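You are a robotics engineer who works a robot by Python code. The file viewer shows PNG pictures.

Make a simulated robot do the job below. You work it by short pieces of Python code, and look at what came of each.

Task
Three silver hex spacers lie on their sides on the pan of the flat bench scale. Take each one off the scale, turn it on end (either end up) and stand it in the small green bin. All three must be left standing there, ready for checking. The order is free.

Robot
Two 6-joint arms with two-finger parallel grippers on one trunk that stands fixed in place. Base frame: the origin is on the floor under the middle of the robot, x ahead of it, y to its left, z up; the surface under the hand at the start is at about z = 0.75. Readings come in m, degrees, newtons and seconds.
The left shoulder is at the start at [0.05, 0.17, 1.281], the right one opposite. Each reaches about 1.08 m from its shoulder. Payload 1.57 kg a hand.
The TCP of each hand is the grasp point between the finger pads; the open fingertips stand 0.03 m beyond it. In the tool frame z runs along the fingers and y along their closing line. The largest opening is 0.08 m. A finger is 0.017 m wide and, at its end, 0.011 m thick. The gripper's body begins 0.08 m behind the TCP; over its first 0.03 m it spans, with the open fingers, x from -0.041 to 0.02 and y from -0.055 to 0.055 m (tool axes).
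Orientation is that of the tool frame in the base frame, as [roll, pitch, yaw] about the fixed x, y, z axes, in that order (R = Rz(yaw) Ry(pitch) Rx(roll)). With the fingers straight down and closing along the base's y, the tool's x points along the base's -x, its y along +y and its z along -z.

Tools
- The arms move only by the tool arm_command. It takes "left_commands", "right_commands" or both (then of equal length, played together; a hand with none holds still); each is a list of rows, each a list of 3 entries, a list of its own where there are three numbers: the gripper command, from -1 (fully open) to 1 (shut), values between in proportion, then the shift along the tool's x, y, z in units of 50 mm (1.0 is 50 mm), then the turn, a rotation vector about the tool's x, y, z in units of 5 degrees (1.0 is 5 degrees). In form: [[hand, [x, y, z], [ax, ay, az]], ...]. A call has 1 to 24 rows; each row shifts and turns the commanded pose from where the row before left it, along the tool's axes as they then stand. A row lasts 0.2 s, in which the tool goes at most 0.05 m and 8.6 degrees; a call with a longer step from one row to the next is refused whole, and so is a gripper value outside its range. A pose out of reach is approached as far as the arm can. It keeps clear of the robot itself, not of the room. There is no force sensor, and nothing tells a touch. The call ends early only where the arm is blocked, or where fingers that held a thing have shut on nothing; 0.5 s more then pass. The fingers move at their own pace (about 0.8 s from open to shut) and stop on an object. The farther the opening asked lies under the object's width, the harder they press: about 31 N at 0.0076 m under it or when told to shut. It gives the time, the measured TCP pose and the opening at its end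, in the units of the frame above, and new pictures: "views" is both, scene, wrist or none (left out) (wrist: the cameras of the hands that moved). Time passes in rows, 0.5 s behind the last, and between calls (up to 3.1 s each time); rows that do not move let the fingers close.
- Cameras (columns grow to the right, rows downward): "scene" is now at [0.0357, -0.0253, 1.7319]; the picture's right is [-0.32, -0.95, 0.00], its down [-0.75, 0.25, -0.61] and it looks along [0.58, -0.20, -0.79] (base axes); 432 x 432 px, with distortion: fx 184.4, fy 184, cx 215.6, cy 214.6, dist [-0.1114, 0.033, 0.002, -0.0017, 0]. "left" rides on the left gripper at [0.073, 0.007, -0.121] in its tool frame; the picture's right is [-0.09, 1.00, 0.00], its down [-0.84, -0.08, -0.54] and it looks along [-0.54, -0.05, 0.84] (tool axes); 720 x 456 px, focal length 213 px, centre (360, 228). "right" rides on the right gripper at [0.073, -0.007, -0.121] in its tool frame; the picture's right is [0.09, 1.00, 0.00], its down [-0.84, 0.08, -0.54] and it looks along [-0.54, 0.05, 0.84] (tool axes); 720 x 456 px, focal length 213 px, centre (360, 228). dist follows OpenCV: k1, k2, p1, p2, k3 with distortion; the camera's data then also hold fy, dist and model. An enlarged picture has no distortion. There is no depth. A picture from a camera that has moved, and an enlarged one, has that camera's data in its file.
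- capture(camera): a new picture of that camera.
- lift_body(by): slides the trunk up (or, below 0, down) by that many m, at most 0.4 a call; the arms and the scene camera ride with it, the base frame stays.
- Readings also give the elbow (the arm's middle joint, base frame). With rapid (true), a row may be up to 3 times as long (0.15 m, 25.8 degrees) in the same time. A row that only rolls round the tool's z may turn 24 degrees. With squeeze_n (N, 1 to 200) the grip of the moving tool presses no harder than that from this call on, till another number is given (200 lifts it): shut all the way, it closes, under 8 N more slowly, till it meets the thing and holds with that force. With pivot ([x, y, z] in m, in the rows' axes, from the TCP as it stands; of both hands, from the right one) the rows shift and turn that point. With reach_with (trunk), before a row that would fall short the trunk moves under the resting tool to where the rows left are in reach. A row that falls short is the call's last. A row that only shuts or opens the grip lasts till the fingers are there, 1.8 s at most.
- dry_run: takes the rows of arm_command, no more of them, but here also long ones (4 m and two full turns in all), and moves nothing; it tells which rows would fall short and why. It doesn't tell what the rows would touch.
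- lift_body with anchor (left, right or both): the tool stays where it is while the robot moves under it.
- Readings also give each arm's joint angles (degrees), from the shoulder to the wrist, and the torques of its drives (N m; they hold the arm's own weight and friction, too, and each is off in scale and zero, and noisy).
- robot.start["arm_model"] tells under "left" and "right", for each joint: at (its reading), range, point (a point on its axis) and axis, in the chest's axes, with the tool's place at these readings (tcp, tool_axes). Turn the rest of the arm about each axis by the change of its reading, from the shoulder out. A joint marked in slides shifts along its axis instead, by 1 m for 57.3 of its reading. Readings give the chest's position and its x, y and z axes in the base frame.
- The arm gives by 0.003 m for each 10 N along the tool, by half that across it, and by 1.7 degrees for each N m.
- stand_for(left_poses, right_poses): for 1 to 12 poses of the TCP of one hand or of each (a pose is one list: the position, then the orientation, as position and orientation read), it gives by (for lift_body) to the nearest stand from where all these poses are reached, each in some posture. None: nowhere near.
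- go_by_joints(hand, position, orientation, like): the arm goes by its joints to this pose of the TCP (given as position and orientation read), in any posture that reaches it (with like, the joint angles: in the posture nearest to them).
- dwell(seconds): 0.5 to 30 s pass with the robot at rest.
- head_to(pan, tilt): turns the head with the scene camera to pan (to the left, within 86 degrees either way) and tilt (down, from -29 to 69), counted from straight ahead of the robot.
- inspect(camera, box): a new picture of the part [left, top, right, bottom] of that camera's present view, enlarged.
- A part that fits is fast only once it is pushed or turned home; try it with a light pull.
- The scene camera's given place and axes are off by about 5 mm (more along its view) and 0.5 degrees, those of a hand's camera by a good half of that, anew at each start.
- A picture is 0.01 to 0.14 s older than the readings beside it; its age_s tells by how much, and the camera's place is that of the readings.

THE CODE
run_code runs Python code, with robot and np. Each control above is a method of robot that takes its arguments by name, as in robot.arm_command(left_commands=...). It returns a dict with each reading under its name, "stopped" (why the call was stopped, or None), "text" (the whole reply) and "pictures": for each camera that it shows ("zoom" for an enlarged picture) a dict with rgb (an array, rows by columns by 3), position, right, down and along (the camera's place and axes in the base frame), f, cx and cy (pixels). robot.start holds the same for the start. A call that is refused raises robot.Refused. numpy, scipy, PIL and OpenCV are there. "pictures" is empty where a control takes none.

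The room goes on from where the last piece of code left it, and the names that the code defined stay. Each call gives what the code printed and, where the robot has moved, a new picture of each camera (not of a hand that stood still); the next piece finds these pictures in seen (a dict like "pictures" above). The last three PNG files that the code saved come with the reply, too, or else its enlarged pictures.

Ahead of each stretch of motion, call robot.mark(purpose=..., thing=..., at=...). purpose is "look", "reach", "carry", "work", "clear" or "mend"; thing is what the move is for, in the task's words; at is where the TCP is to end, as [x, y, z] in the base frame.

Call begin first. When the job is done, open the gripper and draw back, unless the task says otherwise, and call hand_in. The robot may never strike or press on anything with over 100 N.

Request:
begin()

```text
The code runs in /workdir/runs/start0.
t: 0.0
left_position: [0.7941, 0.1688, 1.0601]
left_orientation: [-180.0, 0.0, 180.0]
left_grip_width: 0.0799
left_joint angles: [0.0, 0.0, 7.9, 11.7, 0.0, -89.9, 0.0]
left_joint torques: [-0.04, 0.0, -0.07, 0.0, 0.01, 0.01, 0.0]
left_elbow: [0.6914, 0.1675, 1.2802]
right_position: [0.6371, -0.3461, 1.0598]
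right_orientation: [-179.7, -0.1, 180.0]
right_grip_width: 0.0802
right_joint angles: [16.7, 0.0, 5.1, 7.1, -0.1, -90.0, -16.8]
right_joint torques: [0.07, -0.01, 0.18, -0.03, 0.0, -0.02, 0.0]
right_elbow: [0.5392, -0.3175, 1.2826]
trunk travel left (down, up): [-0.786, 0.184]
chest position: [0.0024, -0.0004, 1.2796]
chest axes: [[1.0, 0.0002, -0.0015], [-0.0002, 1.0, 0.0003], [0.0015, -0.0003, 1.0]]
head pan, tilt: [-18.8, 52.1]
at 0 s; pictures: scene, right, left
```

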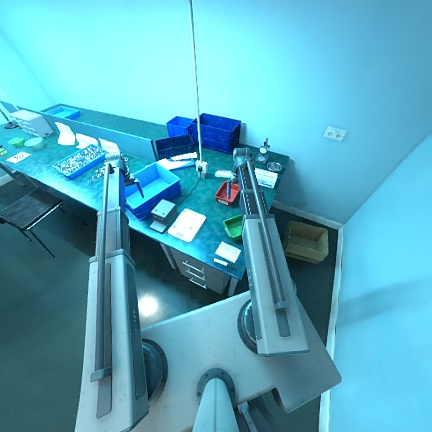

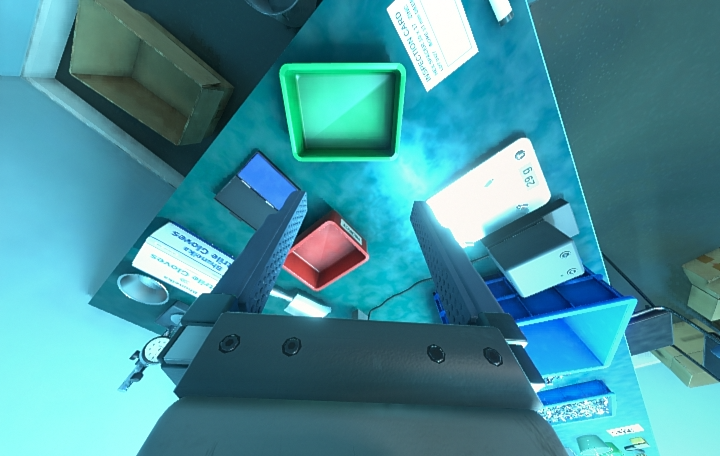

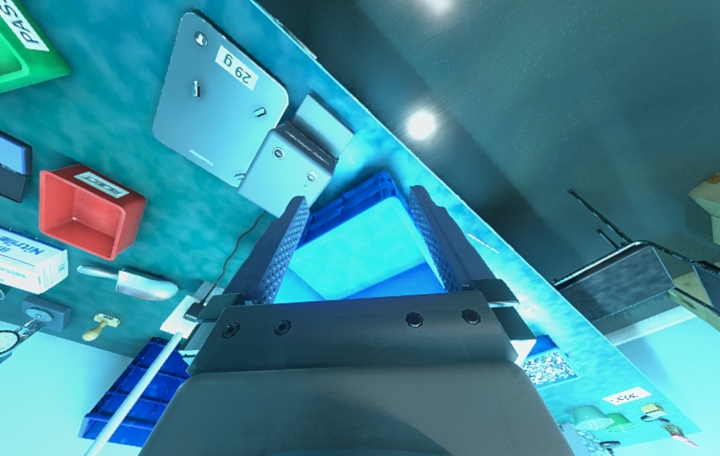

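```python
import json
from PIL import Image
s=robot.start
for k,v in s.items():
    if k not in('pictures','text'): print(k,v)
for k,p in s['pictures'].items():
    print(k,{a:b for a,b in p.items() if a!='rgb'})
Z={}
Z['l1']=robot.inspect(camera='left',box=[140,0,350,210])['pictures']['zoom']
Z['r1']=robot.inspect(camera='right',box=[410,120,600,310])['pictures']['zoom']
Z['s1']=robot.inspect(camera='scene',box=[140,170,260,290])['pictures']['zoom']
for k,p in Z.items(): print(k,p['rgb'].shape,{a:b for a,b in p.items() if a!='rgb'})
```

```text
stopped None
t 0.0
left_position [0.7941, 0.1688, 1.0601]
left_orientation [-180.0, 0.0, 180.0]
left_grip_width 0.0799
left_joint angles [0.0, 0.0, 7.9, 11.7, 0.0, -89.9, 0.0]
left_joint torques [-0.04, 0.0, -0.07, 0.0, 0.01, 0.01, 0.0]
left_elbow [0.6914, 0.1675, 1.2802]
right_position [0.6371, -0.3461, 1.0598]
right_orientation [-179.7, -0.1, 180.0]
right_grip_width 0.0802
right_joint angles [16.7, 0.0, 5.1, 7.1, -0.1, -90.0, -16.8]
right_joint torques [0.07, -0.01, 0.18, -0.03, 0.0, -0.02, 0.0]
right_elbow [0.5392, -0.3175, 1.2826]
trunk travel left (down, up) [-0.786, 0.184]
chest position [0.0024, -0.0004, 1.2796]
chest axes [[1.0, 0.0002, -0.0015], [-0.0002, 1.0, 0.0003], [0.0015, -0.0003, 1.0]]
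head pan, tilt [-18.8, 52.1]
arm_model {'left': {'at': [-0.01, 0.0, 7.93, 11.65, -0.02, -89.93, 0.03], 'range': [[-107.0, 107.0], [0.0, 0.0], [0.0, 14.0], [0.0, 14.0], [-164.0, 164.0], [-115.0, 115.0], [-172.0, 172.0]], 'point': [[0.0482, 0.1703, -0.1093], [0.048, 0.1703, 0.0007], [0.4664, 0.1703, 0.0014], [0.6898, 0.1702, 0.0017], [0.6898, 0.1702, 0.0017], [0.7898, 0.1702, 0.0019], [0.79, 0.1702, -0.0631]], 'axis': [[-0.0015, 0.0003, 1.0], [0.0, 0.0, 0.0], [1.0, -0.0002, 0.0015], [1.0, -0.0002, 0.0015], [-1.0, 0.0002, -0.0015], [-0.0001, -1.0, -0.0001], [-0.0027, -0.0001, 1.0]], 'slides': [False, False, True, True, False, False, False], 'tcp': [0.7904, 0.1703, -0.2181], 'tool_axes': [[-1.0, -0.0004, -0.0027], [-0.0004, 1.0, 0.0001], [0.0027, 0.0001, -1.0]]}, 'right': {'at': [16.74, 0.01, 5.06, 7.05, -0.14, -89.97, -16.76], 'range': [[-107.0, 107.0], [0.0, 0.0], [0.0, 14.0], [0.0, 14.0], [-164.0, 164.0], [-115.0, 115.0], [-172.0, 172.0]], 'point': [[0.0482, -0.1697, -0.1092], [0.048, -0.1697, 0.0008], [0.4007, -0.2758, 0.0014], [0.5376, -0.317, 0.0016], [0.5376, -0.317, 0.0016], [0.6334, -0.3458, 0.0018], [0.6335, -0.346, -0.0632]], 'axis': [[0.0015, -0.0003, -1.0], [0.0, 0.0, 0.0], [0.9576, -0.2881, 0.0016], [0.9576, -0.2881, 0.0016], [0.9576, -0.2881, 0.0016], [-0.2881, -0.9576, 0.0023], [0.0014, -0.0028, -1.0]], 'slides': [False, False, True, True, False, False, False], 'tcp': [0.6337, -0.3464, -0.2182], 'tool_axes': [[-1.0, -0.0003, -0.0014], [-0.0003, 1.0, -0.0028], [0.0014, -0.0028, -1.0]]}}
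scene {'position': array([ 0.0357, -0.0253,  1.7319]), 'right': array([-3.222e-01, -9.467e-01,  2.000e-04]), 'down': array([-0.7482,  0.2545, -0.6128]), 'along': array([ 0.58  , -0.1976, -0.7903]), 'f': 184.4, 'cx': 215.6, 'cy': 214.6, 'fy': 184.0, 'dist': array([-0.1114,  0.033 ,  0.002 , -0.0017,  0.    ]), 'model': 'radial', 'age_s': 0.105}
right {'position': array([ 0.5652, -0.3538,  1.1805]), 'right': array([-0.0926,  0.9957, -0.002 ]), 'down': array([0.8371, 0.0789, 0.5413]), 'along': array([ 0.5392,  0.0485, -0.8408]), 'f': 213.0, 'cx': 360.0, 'cy': 228.0, 'age_s': 0.083}
left {'position': array([0.7206, 0.1755, 1.1802]), 'right': array([ 9.250e-02,  9.957e-01, -4.000e-04]), 'down': array([ 0.8369, -0.0775,  0.5419]), 'along': array([ 0.5396, -0.0505, -0.8404]), 'f': 213.0, 'cx': 360.0, 'cy': 228.0, 'age_s': 0.089}
l1 (456, 720, 3) {'position': array([0.7206, 0.1755, 1.1802]), 'right': array([ 9.250e-02,  9.957e-01, -4.000e-04]), 'down': array([ 0.8369, -0.0775,  0.5419]), 'along': array([ 0.5396, -0.0505, -0.8404]), 'f': 462.6, 'cx': 609.7, 'cy': 495.1, 'age_s': 0.089}
r1 (456, 720, 3) {'position': array([ 0.5652, -0.3538,  1.1805]), 'right': array([-0.0926,  0.9957, -0.002 ]), 'down': array([0.8371, 0.0789, 0.5413]), 'along': array([ 0.5392,  0.0485, -0.8408]), 'f': 511.3, 'cx': 12.0, 'cy': 259.2, 'age_s': 0.083}
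s1 (432, 432, 3) {'position': array([ 0.0357, -0.0253,  1.7319]), 'right': array([-3.222e-01, -9.467e-01,  2.000e-04]), 'down': array([-0.7482,  0.2545, -0.6128]), 'along': array([ 0.58  , -0.1976, -0.7903]), 'f': 642.9, 'cx': 272.5, 'cy': 159.9, 'age_s': 0.105}
at 0 s; pictures: 002_zoom.png, 003_zoom.png, 004_zoom.png
```

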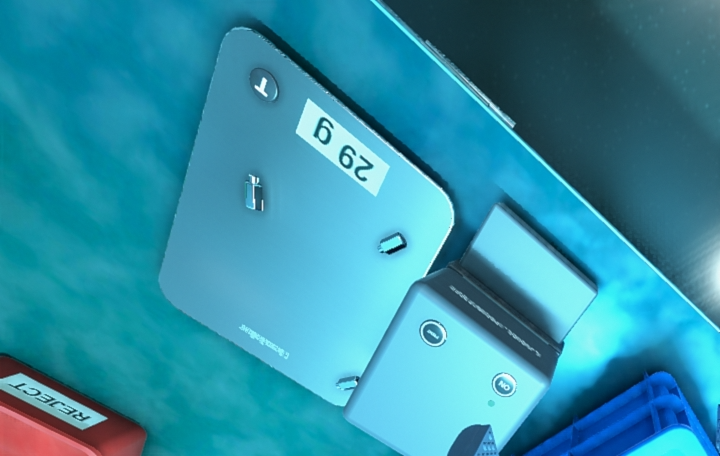

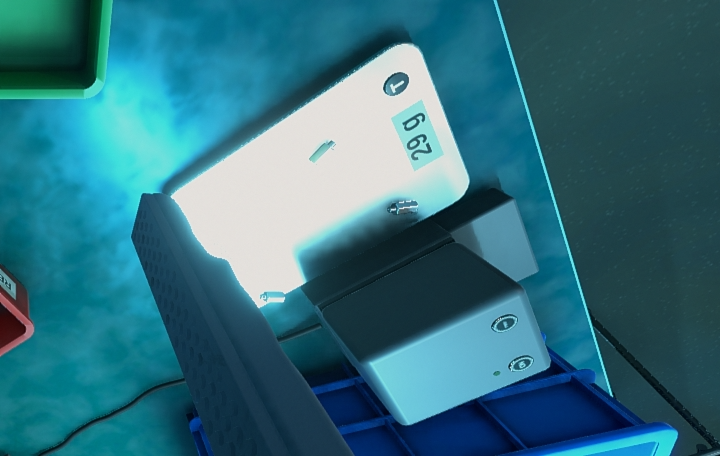

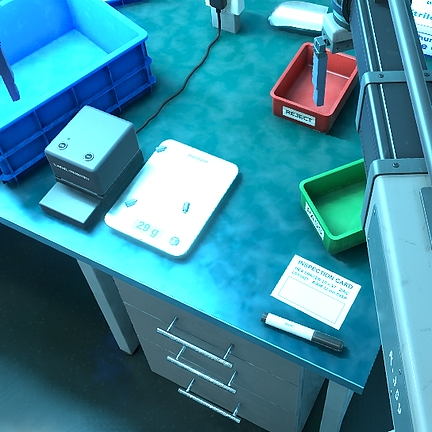

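```python
def zoom(cam,cx,cy,w,h=None):
    if h is None: h=w*(456/720 if cam!='scene' else 1)
    return robot.inspect(camera=cam,box=[int(cx-w/2),int(cy-h/2),int(cx+w/2),int(cy+h/2)])['pictures']['zoom']
Z['lA']=zoom('left',196,89,60)
Z['lB']=zoom('left',260,112,60)
Z['lC']=zoom('left',240,177,60)
Z['rA']=zoom('right',489,183,60)
Z['rB']=zoom('right',523,207,60)
Z['rC']=zoom('right',468,244,60)
Z['card']=zoom('right',433,45,140,88)
Z['bin']=zoom('right',342,112,180)
Image.fromarray(np.vstack([np.hstack([Z['l'+c]['rgb'],Z['r'+c]['rgb']]) for c in 'ABC'])).save('a.png')
Image.fromarray(np.hstack([Z['card']['rgb'],Z['bin']['rgb']])).save('b.png')
for k,p in Z.items(): print(k,p['f'],p['cx'],p['cy'])
```

```text
l1 462.6 609.7 495.1
r1 511.3 12.0 259.2
s1 642.9 272.5 159.9
lA 2556.4 2328.0 1896.0
lB 2556.4 1560.0 1620.0
lC 2556.4 1800.0 840.0
rA 2556.4 -1188.0 768.0
rB 2556.4 -1596.0 480.0
rC 2556.4 -936.0 36.0
card 1095.6 -15.4 1169.1
bin 852.1 432.0 692.0
at 0 s; pictures: a.png, b.png
```

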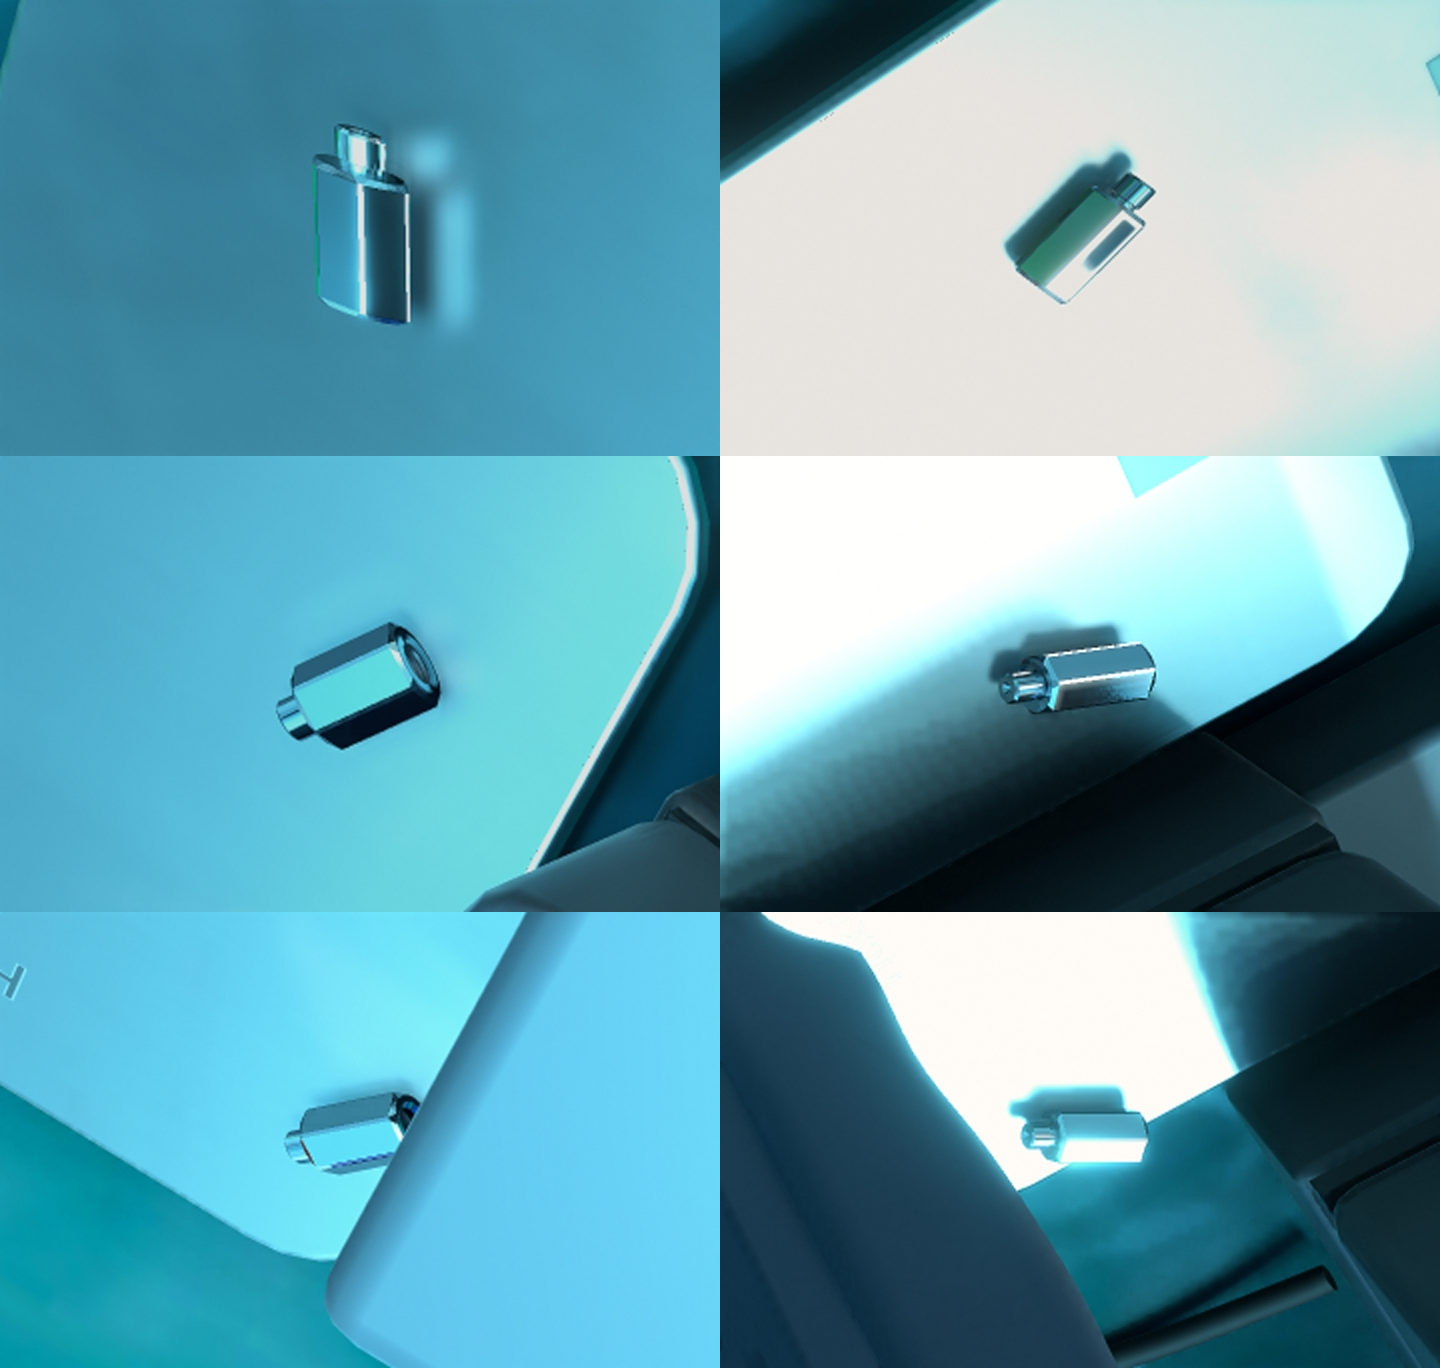

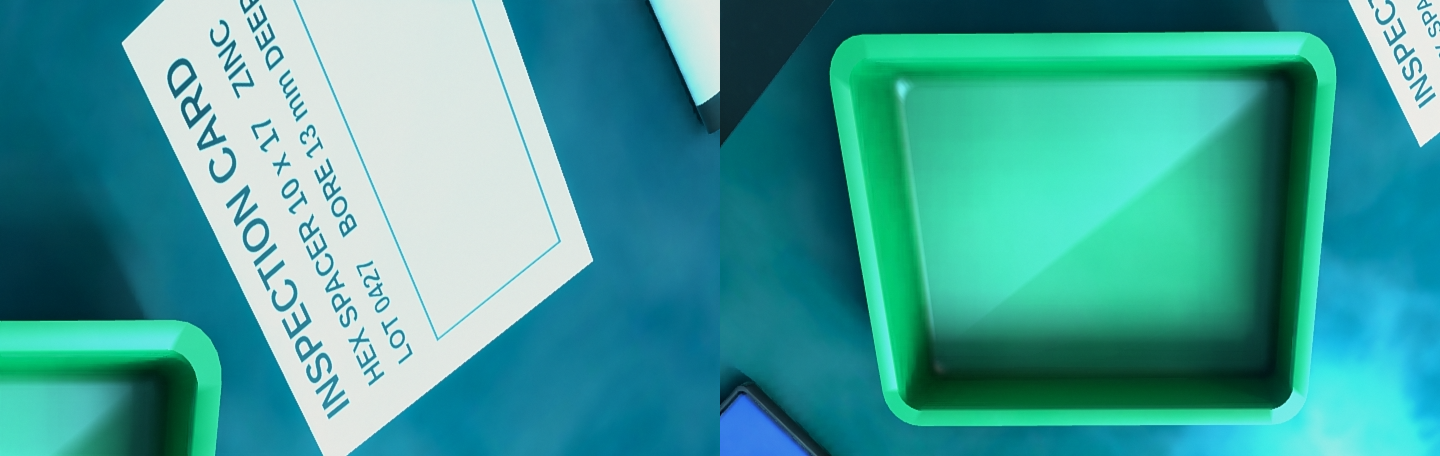

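```python
from scipy.spatial.transform import Rotation as Rot
import cv2
np.set_printoptions(precision=4,suppress=True,linewidth=150)
def ray(p,u,v):
    if 'dist' in p and p.get('dist') is not None:
        K=np.array([[p['f'],0,p['cx']],[0,p.get('fy',p['f']),p['cy']],[0,0,1]])
        x,y=cv2.undistortPoints(np.array([[[u,v]]],float),K,np.array(p['dist']))[0,0]
    else:
        x=(u-p['cx'])/p['f'];y=(v-p['cy'])/p['f']
    d=np.array(p['along'])+x*np.array(p['right'])+y*np.array(p['down'])
    return np.array(p['position']),d/np.linalg.norm(d)
def onz(p,u,v,z):
    o,d=ray(p,u,v);return o+d*(z-o[2])/d[2]
def tri(*obs):
    A=np.zeros((3,3));b=np.zeros(3);rs=[]
    for p,u,v in obs:
        o,d=ray(p,u,v);M=np.eye(3)-np.outer(d,d);A+=M;b+=M@o;rs.append((o,M))
    x=np.linalg.solve(A,b)
    return x,[round(float(np.linalg.norm(M@(x-o)))*1000,1) for o,M in rs]
def proj(p,X):
    X=np.atleast_2d(X)-np.array(p['position'])
    z=X@np.array(p['along']);x=X@np.array(p['right'])/z;y=X@np.array(p['down'])/z
    return np.c_[p['cx']+p['f']*x,p['cy']+p['f']*y]
print('A stud',tri((Z['lA'],360,132),(Z['rA'],423,182)))
print('A bore',tri((Z['lA'],365,307),(Z['rA'],322,281)))
print('B stud',tri((Z['lB'],287,722-456),(Z['rB'],288,688-456)))
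print('B bore',tri((Z['lB'],418,662-456),(Z['rB'],425,671-456)))
print('C stud',tri((Z['lC'],292,1148-912),(Z['rC'],308,1137-912)))
print('C bore',tri((Z['lC'],411,1126-912),(Z['rC'],420,1135-912)))
print('T',tri((Z['l1'],263,85),(Z['r1'],396,84),(Z['s1'],174,241)))
print('T',tri((Z['l1'],263,85),(Z['r1'],396,84)))
print('ON',tri((Z['l1'],504,385),(Z['r1'],521,364),(Z['s1'],63,141)))
print('Feed',tri((Z['l1'],433,333),(Z['r1'],504,323),(Z['s1'],89,157)))
Z['sbin']=robot.inspect(camera='scene',box=[205,200,265,260])['pictures']['zoom']
Z['ssc']=robot.inspect(camera='scene',box=[145,190,210,255])['pictures']['zoom']
Z['lbin']=robot.inspect(camera='left',box=[0,0,180,114])['pictures']['zoom']
Z['lpr']=robot.inspect(camera='left',box=[180,85,400,225])['pictures']['zoom']
Z['rpr']=robot.inspect(camera='right',box=[430,185,620,305])['pictures']['zoom']
Image.fromarray(np.hstack([Z['sbin']['rgb'],Z['ssc']['rgb']])).resize((1728,864),Image.LANCZOS).save('a.png')
Image.fromarray(Z['lbin']['rgb']).save('b.png')
Image.fromarray(np.hstack([Z['lpr']['rgb'],Z['rpr']['rgb']])).save('c.png')
```

```text
A stud (array([ 0.6851, -0.0786,  0.7766]), [0.9, 0.9])
A bore (array([ 0.7035, -0.0879,  0.7764]), [0.7, 0.7])
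B stud (array([ 0.7395, -0.0052,  0.778 ]), [1.0, 1.0])
B bore (array([0.7338, 0.016 , 0.7791]), [0.8, 0.8])
C stud (array([ 0.8421, -0.0831,  0.7777]), [2.1, 2.1])
C bore (array([ 0.8397, -0.0619,  0.7783]), [1.6, 1.6])
T (array([ 0.6351, -0.0486,  0.7691]), [2.5, 3.7, 4.9])
T (array([ 0.6373, -0.0489,  0.7733]), [0.4, 0.4])
ON (array([0.8242, 0.0912, 0.8711]), [2.1, 2.0, 1.2])
Feed (array([0.7842, 0.0534, 0.8667]), [0.8, 4.5, 5.1])
at 0 s; pictures: a.png, b.png, c.png
```

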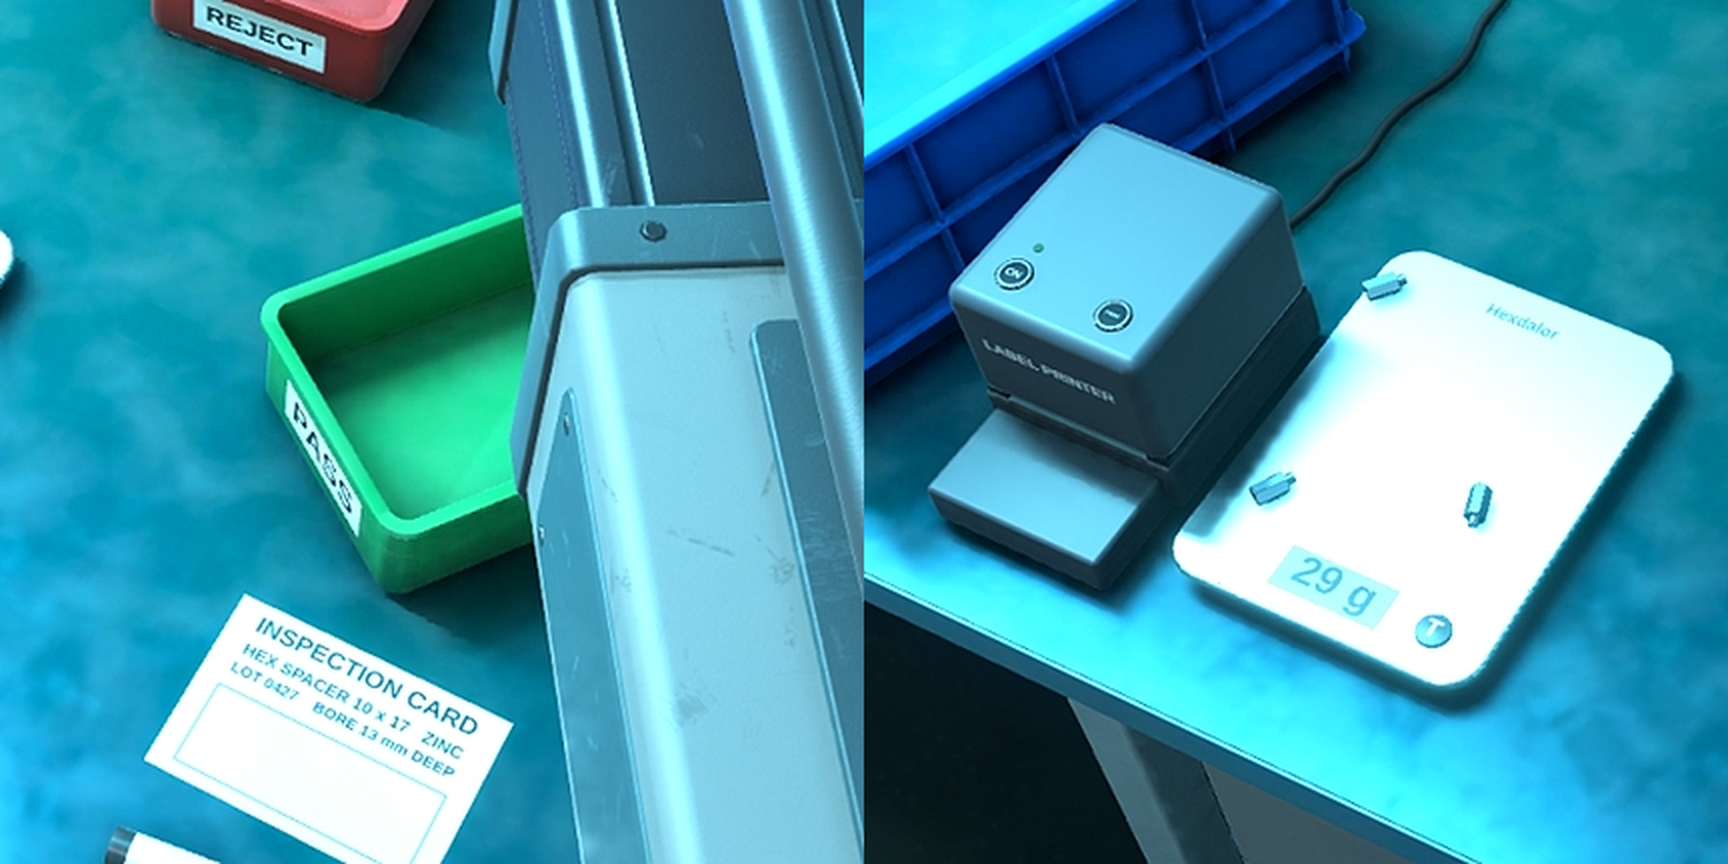

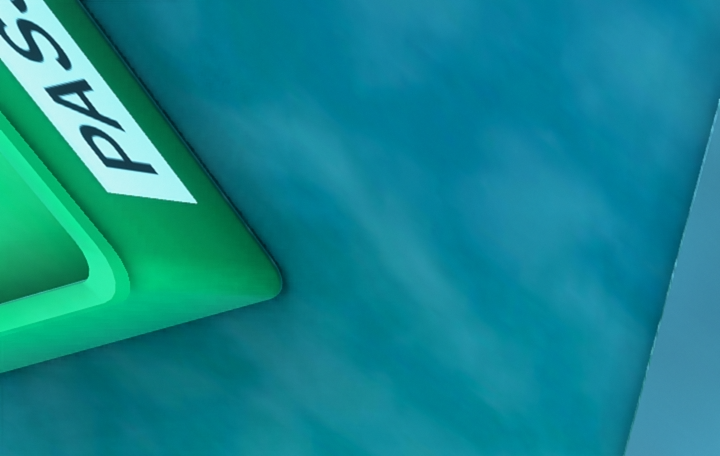

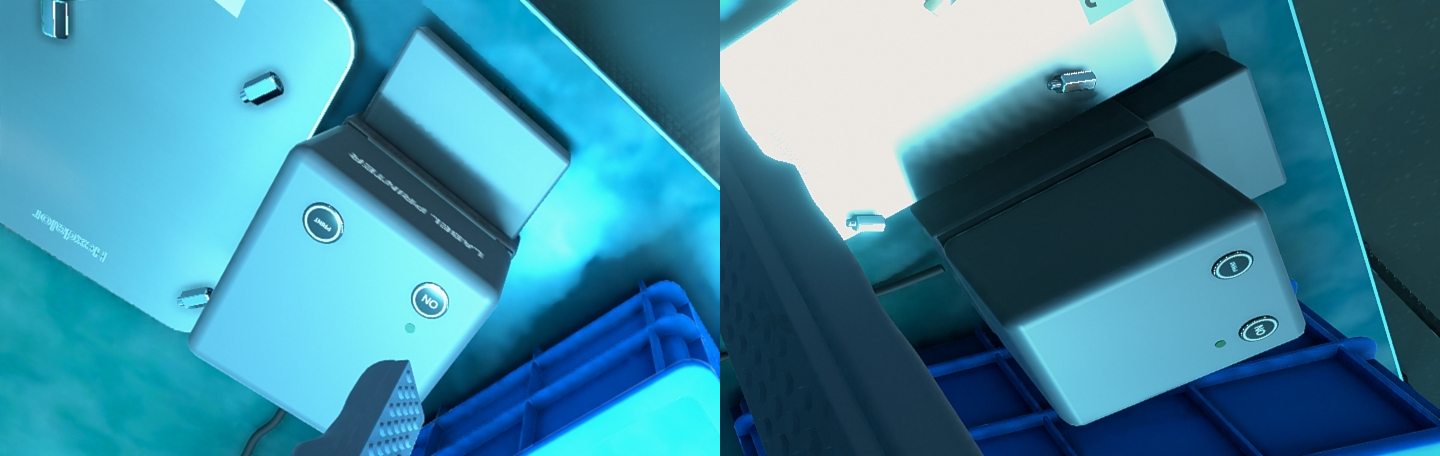

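```python
print('bin inner corner far-left',tri((Z['bin'],1290-720,400),(Z['lbin'],88,277),(Z['sbin'],278/2,308/2)))
print('bin inner corner far-left',tri((Z['bin'],1290-720,400),(Z['lbin'],88,277)))
print('bin inner near-left',tri((Z['bin'],1313-720,66),(Z['sbin'],395/2,516/2)))
print('card c1',tri((Z['card'],122,43),(Z['sbin'],513/2,723/2)))
print('printer top fr',tri((Z['lpr'],299,150),(Z['rpr'],1258-720,208),(Z['ssc'],(1137-864)/2,368/2)))
print('printer top br',tri((Z['lpr'],192,345),(Z['rpr'],1015-720,330),(Z['ssc'],(1280-864)/2,195/2)))
print('printer top fl',tri((Z['lpr'],497,300),(Z['rpr'],1303-720,332),(Z['ssc'],(952-864)/2,292/2)))
print('tray fr',tri((Z['lpr'],420,28),(Z['rpr'],1247-720,68),(Z['ssc'],(1095-864)/2,563/2)))
print('tray fl',tri((Z['lpr'],569,160),(Z['rpr'],1285-720,182),(Z['ssc'],(930-864)/2,488/2)))
def ortho(p,z,x0=0.3,x1=1.2,y0=-0.65,y1=0.55,res=0.001):
    xs=np.arange(x1,x0,-res);ys=np.arange(y1,y0,-res)
    X,Y=np.meshgrid(xs,ys,indexing='ij')
    P=np.c_[X.ravel(),Y.ravel(),np.full(X.size,z)]
    uv=proj(p,P).reshape(X.shape+(2,)).astype(np.float32)
    im=cv2.remap(p['rgb'],uv[...,0],uv[...,1],cv2.INTER_LINEAR)
    return im
def grid(im,x0,x1,y0,y1,res,st):
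    im=im.copy()
    for x in np.arange(np.ceil(x0/st)*st,x1,st):
        r=int(round((x1-x)/res));cv2.line(im,(0,r),(im.shape[1],r),(255,255,0),1);cv2.putText(im,'%.2f'%x,(2,r-2),0,0.4,(255,80,0),1)
    for y in np.arange(np.ceil(y0/st)*st,y1,st):
        c=int(round((y1-y)/res));cv2.line(im,(c,0),(c,im.shape[0]),(255,255,0),1);cv2.putText(im,'%.2f'%y,(c+2,12),0,0.4,(255,80,0),1)
    return im
Z['swide']=robot.inspect(camera='scene',box=[70,110,290,330])['pictures']['zoom']
Image.fromarray(grid(ortho(s['pictures']['right'],0.75),0.3,1.2,-.65,.55,.001,.1)).save('a.png')
Image.fromarray(Z['swide']['rgb']).resize((1080,1080),Image.LANCZOS).save('b.png')
Image.fromarray(grid(ortho(s['pictures']['left'],0.75,0.3,1.5,-0.3,0.9),0.3,1.5,-.3,.9,.001,.1)).save('c.png')
```

```text
bin inner corner far-left (array([ 0.6495, -0.2902,  0.8091]), [2.9, 3.3, 4.5])
bin inner corner far-left (array([ 0.6513, -0.2886,  0.8127]), [1.1, 1.1])
bin inner near-left (array([ 0.5358, -0.3003,  0.8012]), [1.5, 1.5])
card c1 (array([ 0.4595, -0.3265,  0.7408]), [2.0, 2.0])
printer top fr (array([0.7544, 0.05  , 0.8623]), [1.4, 3.7, 4.7])
printer top br (array([ 0.837 , -0.0313,  0.8633]), [1.4, 6.9, 6.2])
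printer top fl (array([0.8265, 0.123 , 0.8636]), [1.1, 4.9, 5.7])
tray fr (array([0.7162, 0.0937, 0.7775]), [1.1, 4.3, 4.8])
tray fl (array([0.7831, 0.1606, 0.7794]), [1.3, 5.1, 5.2])
at 0 s; pictures: a.png, b.png, c.png
```

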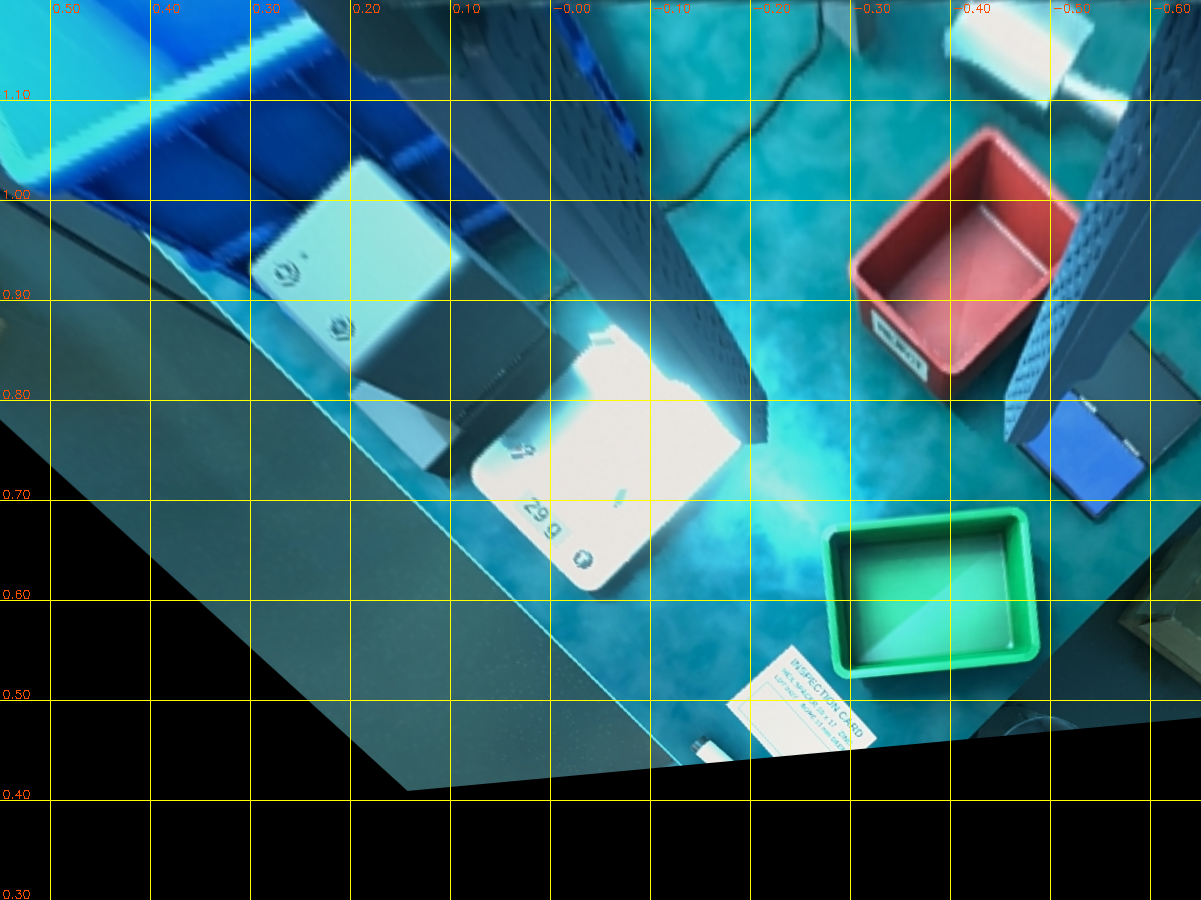

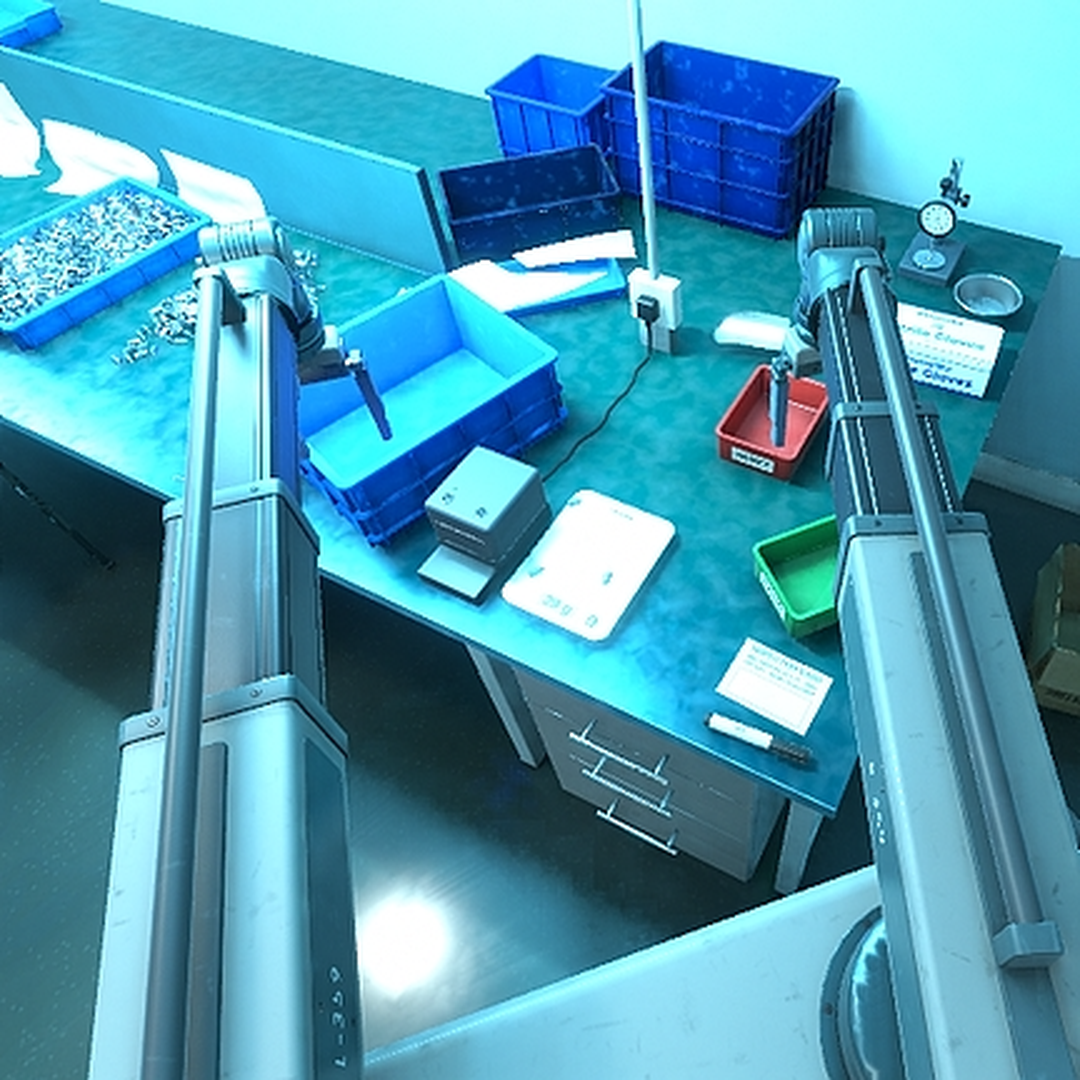

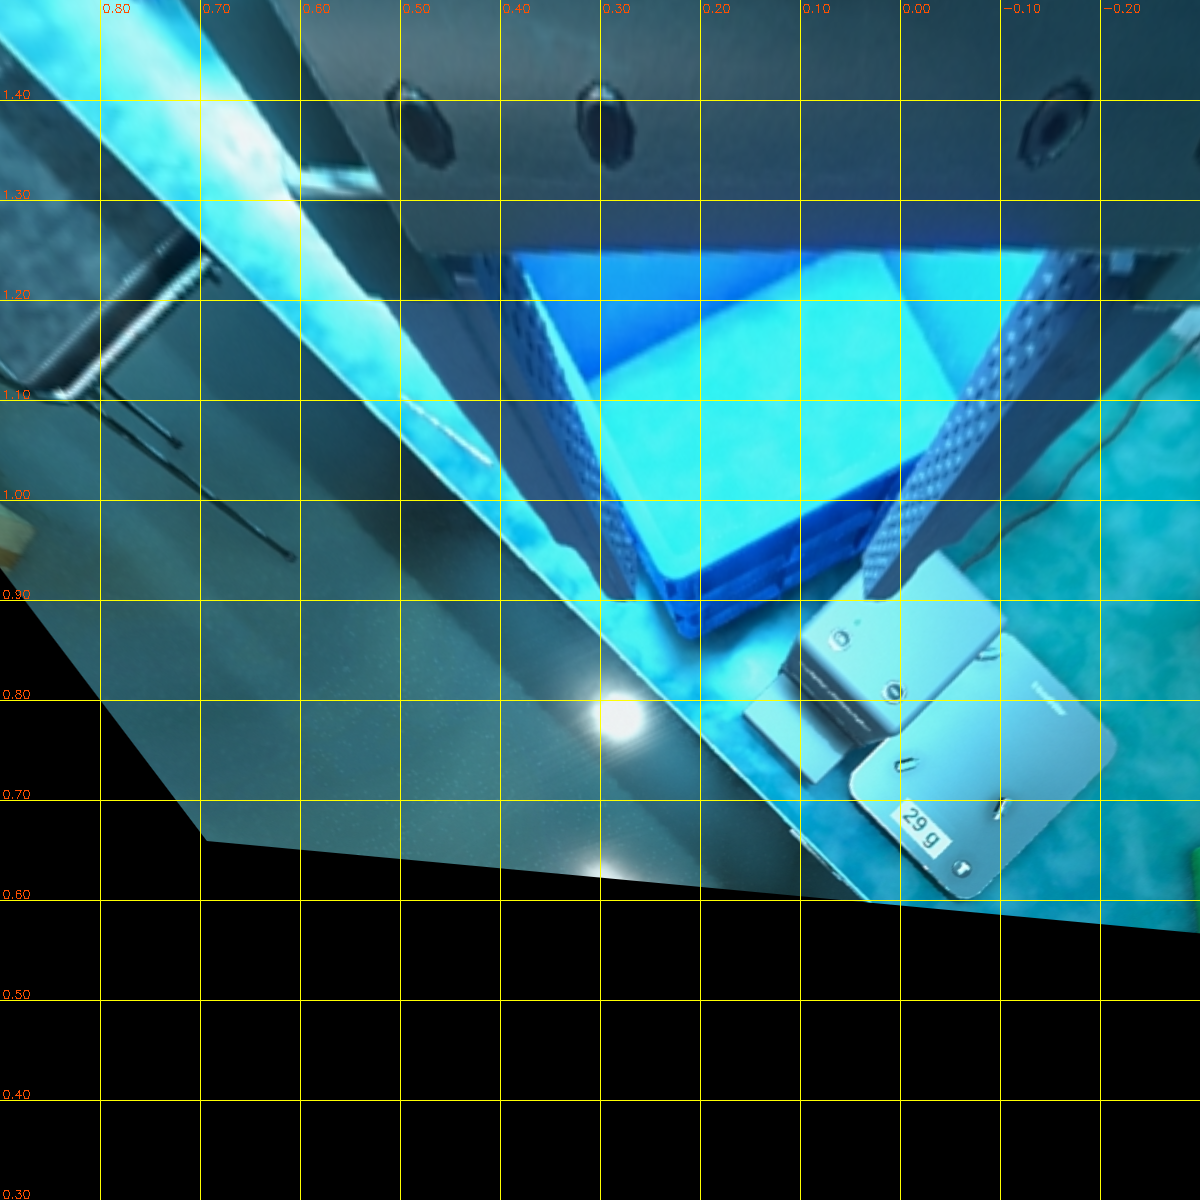

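```python
for rows in ([[0,[0,0,0.2],[0,0,0]]],[[0,[0,0,1],[0,0,0]]]*5,[[0,[0,0,0],[1.5,0,0]]]*7):
    try:
        r=robot.dry_run(right_commands=rows);print(r['text']);print({k:v for k,v in r.items() if k not in('text','pictures')})
    except Exception as e: print('ERR',e)
    print('--')
print(robot.stand_for(right_poses=[[0.7,-0.08,0.80,180,0,180]])['text'])
Z['rfL']=zoom('right',285,225,120);Z['rfR']=zoom('right',435,230,120)
Image.fromarray(np.hstack([Z['rfL']['rgb'],Z['rfR']['rgb']])).save('a.png')
Z['shl']=zoom('scene',125,175,60);Z['shr']=zoom('scene',237,175,60)
Image.fromarray(np.hstack([Z['shl']['rgb'],Z['shr']['rgb']])).resize((1728,864),Image.LANCZOS).save('b.png')
```

```text
right hand would fall short: row 1 (row 1: the arm can't take that pose from this posture; short by 0.01 m and 0.0 degrees; no clear posture reaches the last pose from here; with reach_with the robot looks for a place from which the rows are in reach)
{'stopped': None, 'right hand would fall short': "row 1 (row 1: the arm can't take that pose from this posture; short by 0.01 m and 0.0 degrees; no clear posture reaches the last pose from here; with reach_with the robot looks for a place from which the rows are in reach)"}
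--
right hand would fall short: row 1, 2, 3, 4, 5 (row 1: the arm can't take that pose from this posture; short by 0.049 m and 0.0 degrees; the last pose is in reach with the trunk moved by -0.25 m; with reach_with the robot looks for a place from which the rows are in reach)
{'stopped': None, 'right hand would fall short': "row 1, 2, 3, 4, 5 (row 1: the arm can't take that pose from this posture; short by 0.049 m and 0.0 degrees; the last pose is in reach with the trunk moved by -0.25 m; with reach_with the robot looks for a place from which the rows are in reach)"}
--
right hand would fall short: row 2, 3, 4, 5, 6, 7 (row 2: the arm can't take that pose from this posture; short by 0.002 m and 8.0 degrees; no clear posture reaches the last pose from here; with reach_with the robot looks for a place from which the rows are in reach)
{'stopped': None, 'right hand would fall short': "row 2, 3, 4, 5, 6, 7 (row 2: the arm can't take that pose from this posture; short by 0.002 m and 8.0 degrees; no clear posture reaches the last pose from here; with reach_with the robot looks for a place from which the rows are in reach)"}
--
by: None
at 0 s; pictures: scene, a.png, b.png
```

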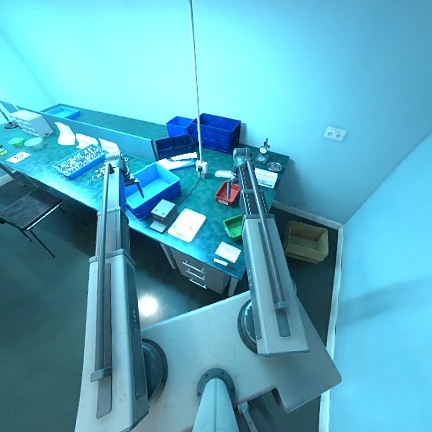

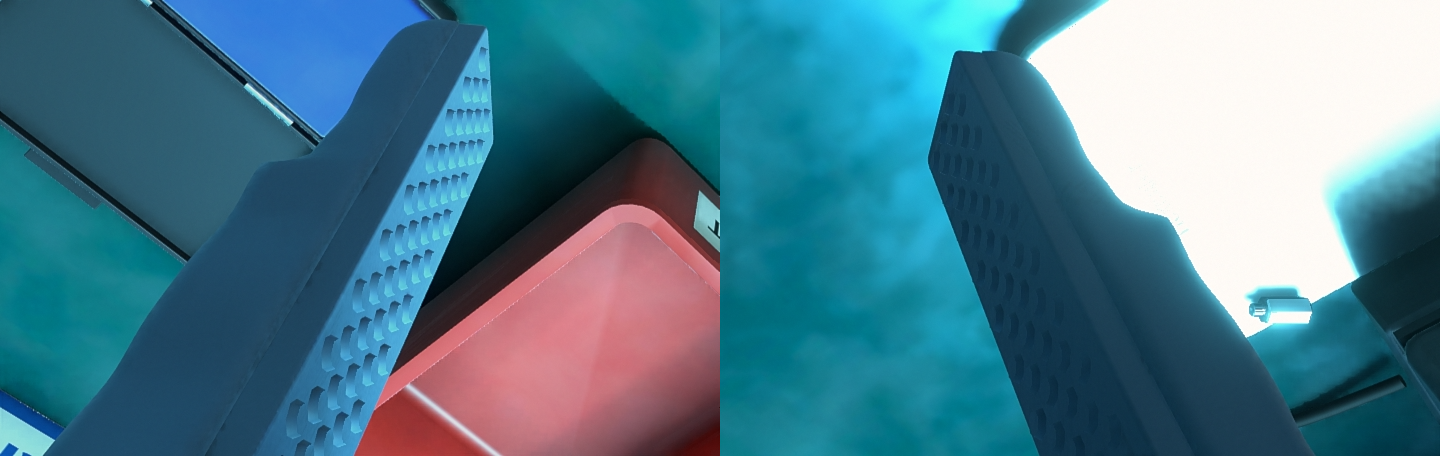

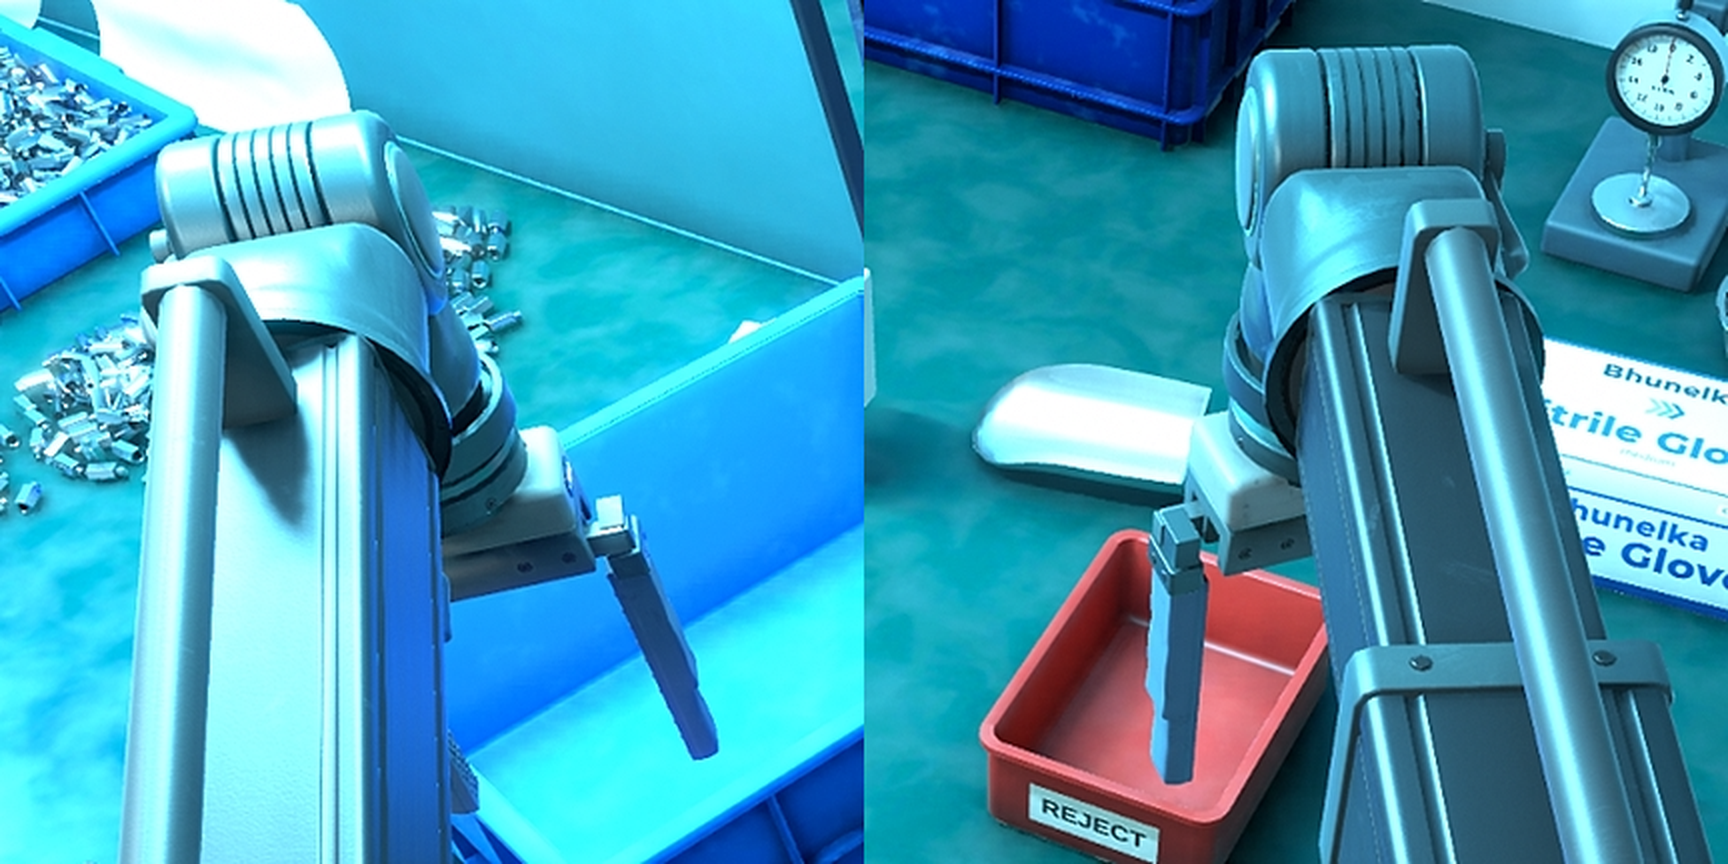

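```python
def pose(r,h):
    return np.array(r[h+'_position']),Rot.from_euler('xyz',r[h+'_orientation'],degrees=True).as_matrix()
def totool(p,P,R):
    q=dict(p);q['position']=R.T@(np.array(p['position'])-P)
    for k in('right','down','along'):q[k]=R.T@np.array(p[k])
    return q
def ony(p,u,v,y):
    o,d=ray(p,u,v);return o+d*(y-o[1])/d[1]
P,R=pose(s,'right')
a=totool(Z['rfL'],P,R);b=totool(Z['rfR'],P,R)
print({k:a[k] for k in('position','right','down','along')})
Pl,Rl=pose(s,'left');c=totool(s['pictures']['left'],Pl,Rl);print({k:c[k] for k in('position','right','down','along')})
for uv in[(486,28),(493,142),(250,455),(352,455)]:print('L',ony(a,*uv,-0.04))
for uv in[(955-720,52),(929-720,162),(1160-720,455),(1041-720,455)]:print('R',ony(b,*uv,0.04))
SH={'right':np.array([0.0506,-0.1701]),'left':np.array([0.0506,0.1699])}
LW=0.22
def ik(h,P,R):
    W=P-LW*R[:,2];d=W[:2]-SH[h];rad=np.linalg.norm(d);hd=np.arctan2(d[1],d[0])
    Ra=Rot.from_euler('z',hd).as_matrix().T@R
    z=Ra[:,2];pit=-np.arccos(z[0]);roll=np.arctan2(z[1],-z[2])
    R0=Rot.from_euler('x',roll).as_matrix()@Rot.from_euler('y',-(pit+np.pi/2)).as_matrix()@np.diag([-1,1,-1.])
    M=R0.T@Ra;tr=np.arctan2(M[1,0],M[0,0])
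    return np.array([np.degrees(hd),rad,np.degrees(roll),np.degrees(pit),np.degrees(tr),W[2]])
def fk(h,q):
    hd,roll,pit,tr=np.radians([q[0],q[2],q[3],q[4]])
    R=(Rot.from_euler('z',hd)*Rot.from_euler('x',roll)*Rot.from_euler('y',-(pit+np.pi/2))).as_matrix()@np.diag([-1,1,-1.])@Rot.from_euler('z',tr).as_matrix()
    W=np.r_[SH[h]+q[1]*np.array([np.cos(hd),np.sin(hd)]),q[5]]
    return W+LW*R[:,2],R
print(ik('right',P,R),ik('left',Pl,Rl))
UP=np.array([0,0,1.])
def lean(heading,tilt,camtop):
    e=np.array([np.cos(np.radians(heading)),np.sin(np.radians(heading)),0]);t=np.radians(tilt)
    z=-np.cos(t)*UP-np.sin(t)*e;x=np.sin(t)*UP-np.cos(t)*e
    if not camtop:x=-x
    return np.c_[x,np.cross(z,x),z]
SP={'A':([0.697,-0.085,0.78],153),'B':([0.736,0.008,0.78],-75),'C':([0.8405,-0.070,0.78],-84)}
for k,(c_,hd) in SP.items():
    for ct in(True,False):
        Rg=lean(hd,55,ct);print(k,ct,ik('right',np.array(c_)-0.03*Rg[:,2],Rg))
for hd in(95,-85,185):
    for ct in(False,True):
        Rg=lean(hd,35,ct);print('place',hd,ct,ik('right',np.array([0.6,-0.375,0.762])-0.03*Rg[:,2],Rg))
for uv in[(850-720,77),(1313-720,62),(1292-720,407),(901-720,410)]:print('rim',onz(Z['bin'],*uv,0.81))
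for uv in[(897-720,78),(1292-720,70),(1272-720,375),(930-720,377)]:print('floor',onz(Z['bin'],*uv,0.753))
```

```text
{'position': array([ 0.0721, -0.0083, -0.1205]), 'right': array([ 0.0926,  0.9957, -0.0031]), 'down': array([-0.8362,  0.0761, -0.5432]), 'along': array([-0.5407,  0.0529,  0.8396])}
{'position': array([ 0.0735,  0.0067, -0.1201]), 'right': array([-0.0925,  0.9957,  0.0004]), 'down': array([-0.8369, -0.0775, -0.5419]), 'along': array([-0.5396, -0.0505,  0.8404])}
L [ 0.0093 -0.04    0.0185]
L [-0.0063 -0.04    0.0194]
L [ 0.0108 -0.04   -0.0563]
L [-0.0051 -0.04   -0.0388]
R [0.0053 0.04   0.0277]
R [-0.0106  0.04    0.0269]
R [ 0.0058  0.04   -0.0463]
R [-0.0112  0.04   -0.0286]
[-16.5902   0.6124  -0.3161 -90.0102 -16.5905   1.2798] [ -0.0848   0.7435  -0.     -90.      -0.0848   1.2801]
A True [  20.9984    0.4969  -46.7032  -56.7607 -117.3155    0.9234]
A False [ 20.9984   0.4969 -46.7032 -56.7607  62.6845   0.9234]
B True [  -1.529     0.7387   53.856  -103.4767   80.3399    0.9234]
B False [  -1.529     0.7387   53.856  -103.4767  -99.6601    0.9234]
C True [  -7.2747    0.8179   54.2676 -100.8415   82.2935    0.9234]
C False [  -7.2747    0.8179   54.2676 -100.8415  -97.7065    0.9234]
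place 95 False [ -6.5926   0.5405 -34.4472 -83.3813  80.4613   0.9668]
place 95 True [ -6.5926   0.5405 -34.4472 -83.3813 -99.5387   0.9668]
place -85 False [ -31.7526    0.6608   29.2935 -110.0723 -121.4561    0.9668]
place -85 True [ -31.7526    0.6608   29.2935 -110.0723   58.5439    0.9668]
place 185 False [-28.135    0.461   20.944  -61.2947 -38.5505   0.9668]
place 185 True [-28.135    0.461   20.944  -61.2947 141.4495   0.9668]
rim [ 0.5555 -0.4626  0.81  ]
rim [ 0.5362 -0.3006  0.81  ]
rim [ 0.6536 -0.2865  0.81  ]
rim [ 0.6704 -0.4523  0.81  ]
floor [ 0.5526 -0.4602  0.753 ]
floor [ 0.5351 -0.3004  0.753 ]
floor [ 0.6533 -0.2884  0.753 ]
floor [ 0.6695 -0.4525  0.753 ]
at 0 s; pictures: none, as the robot has not moved
```

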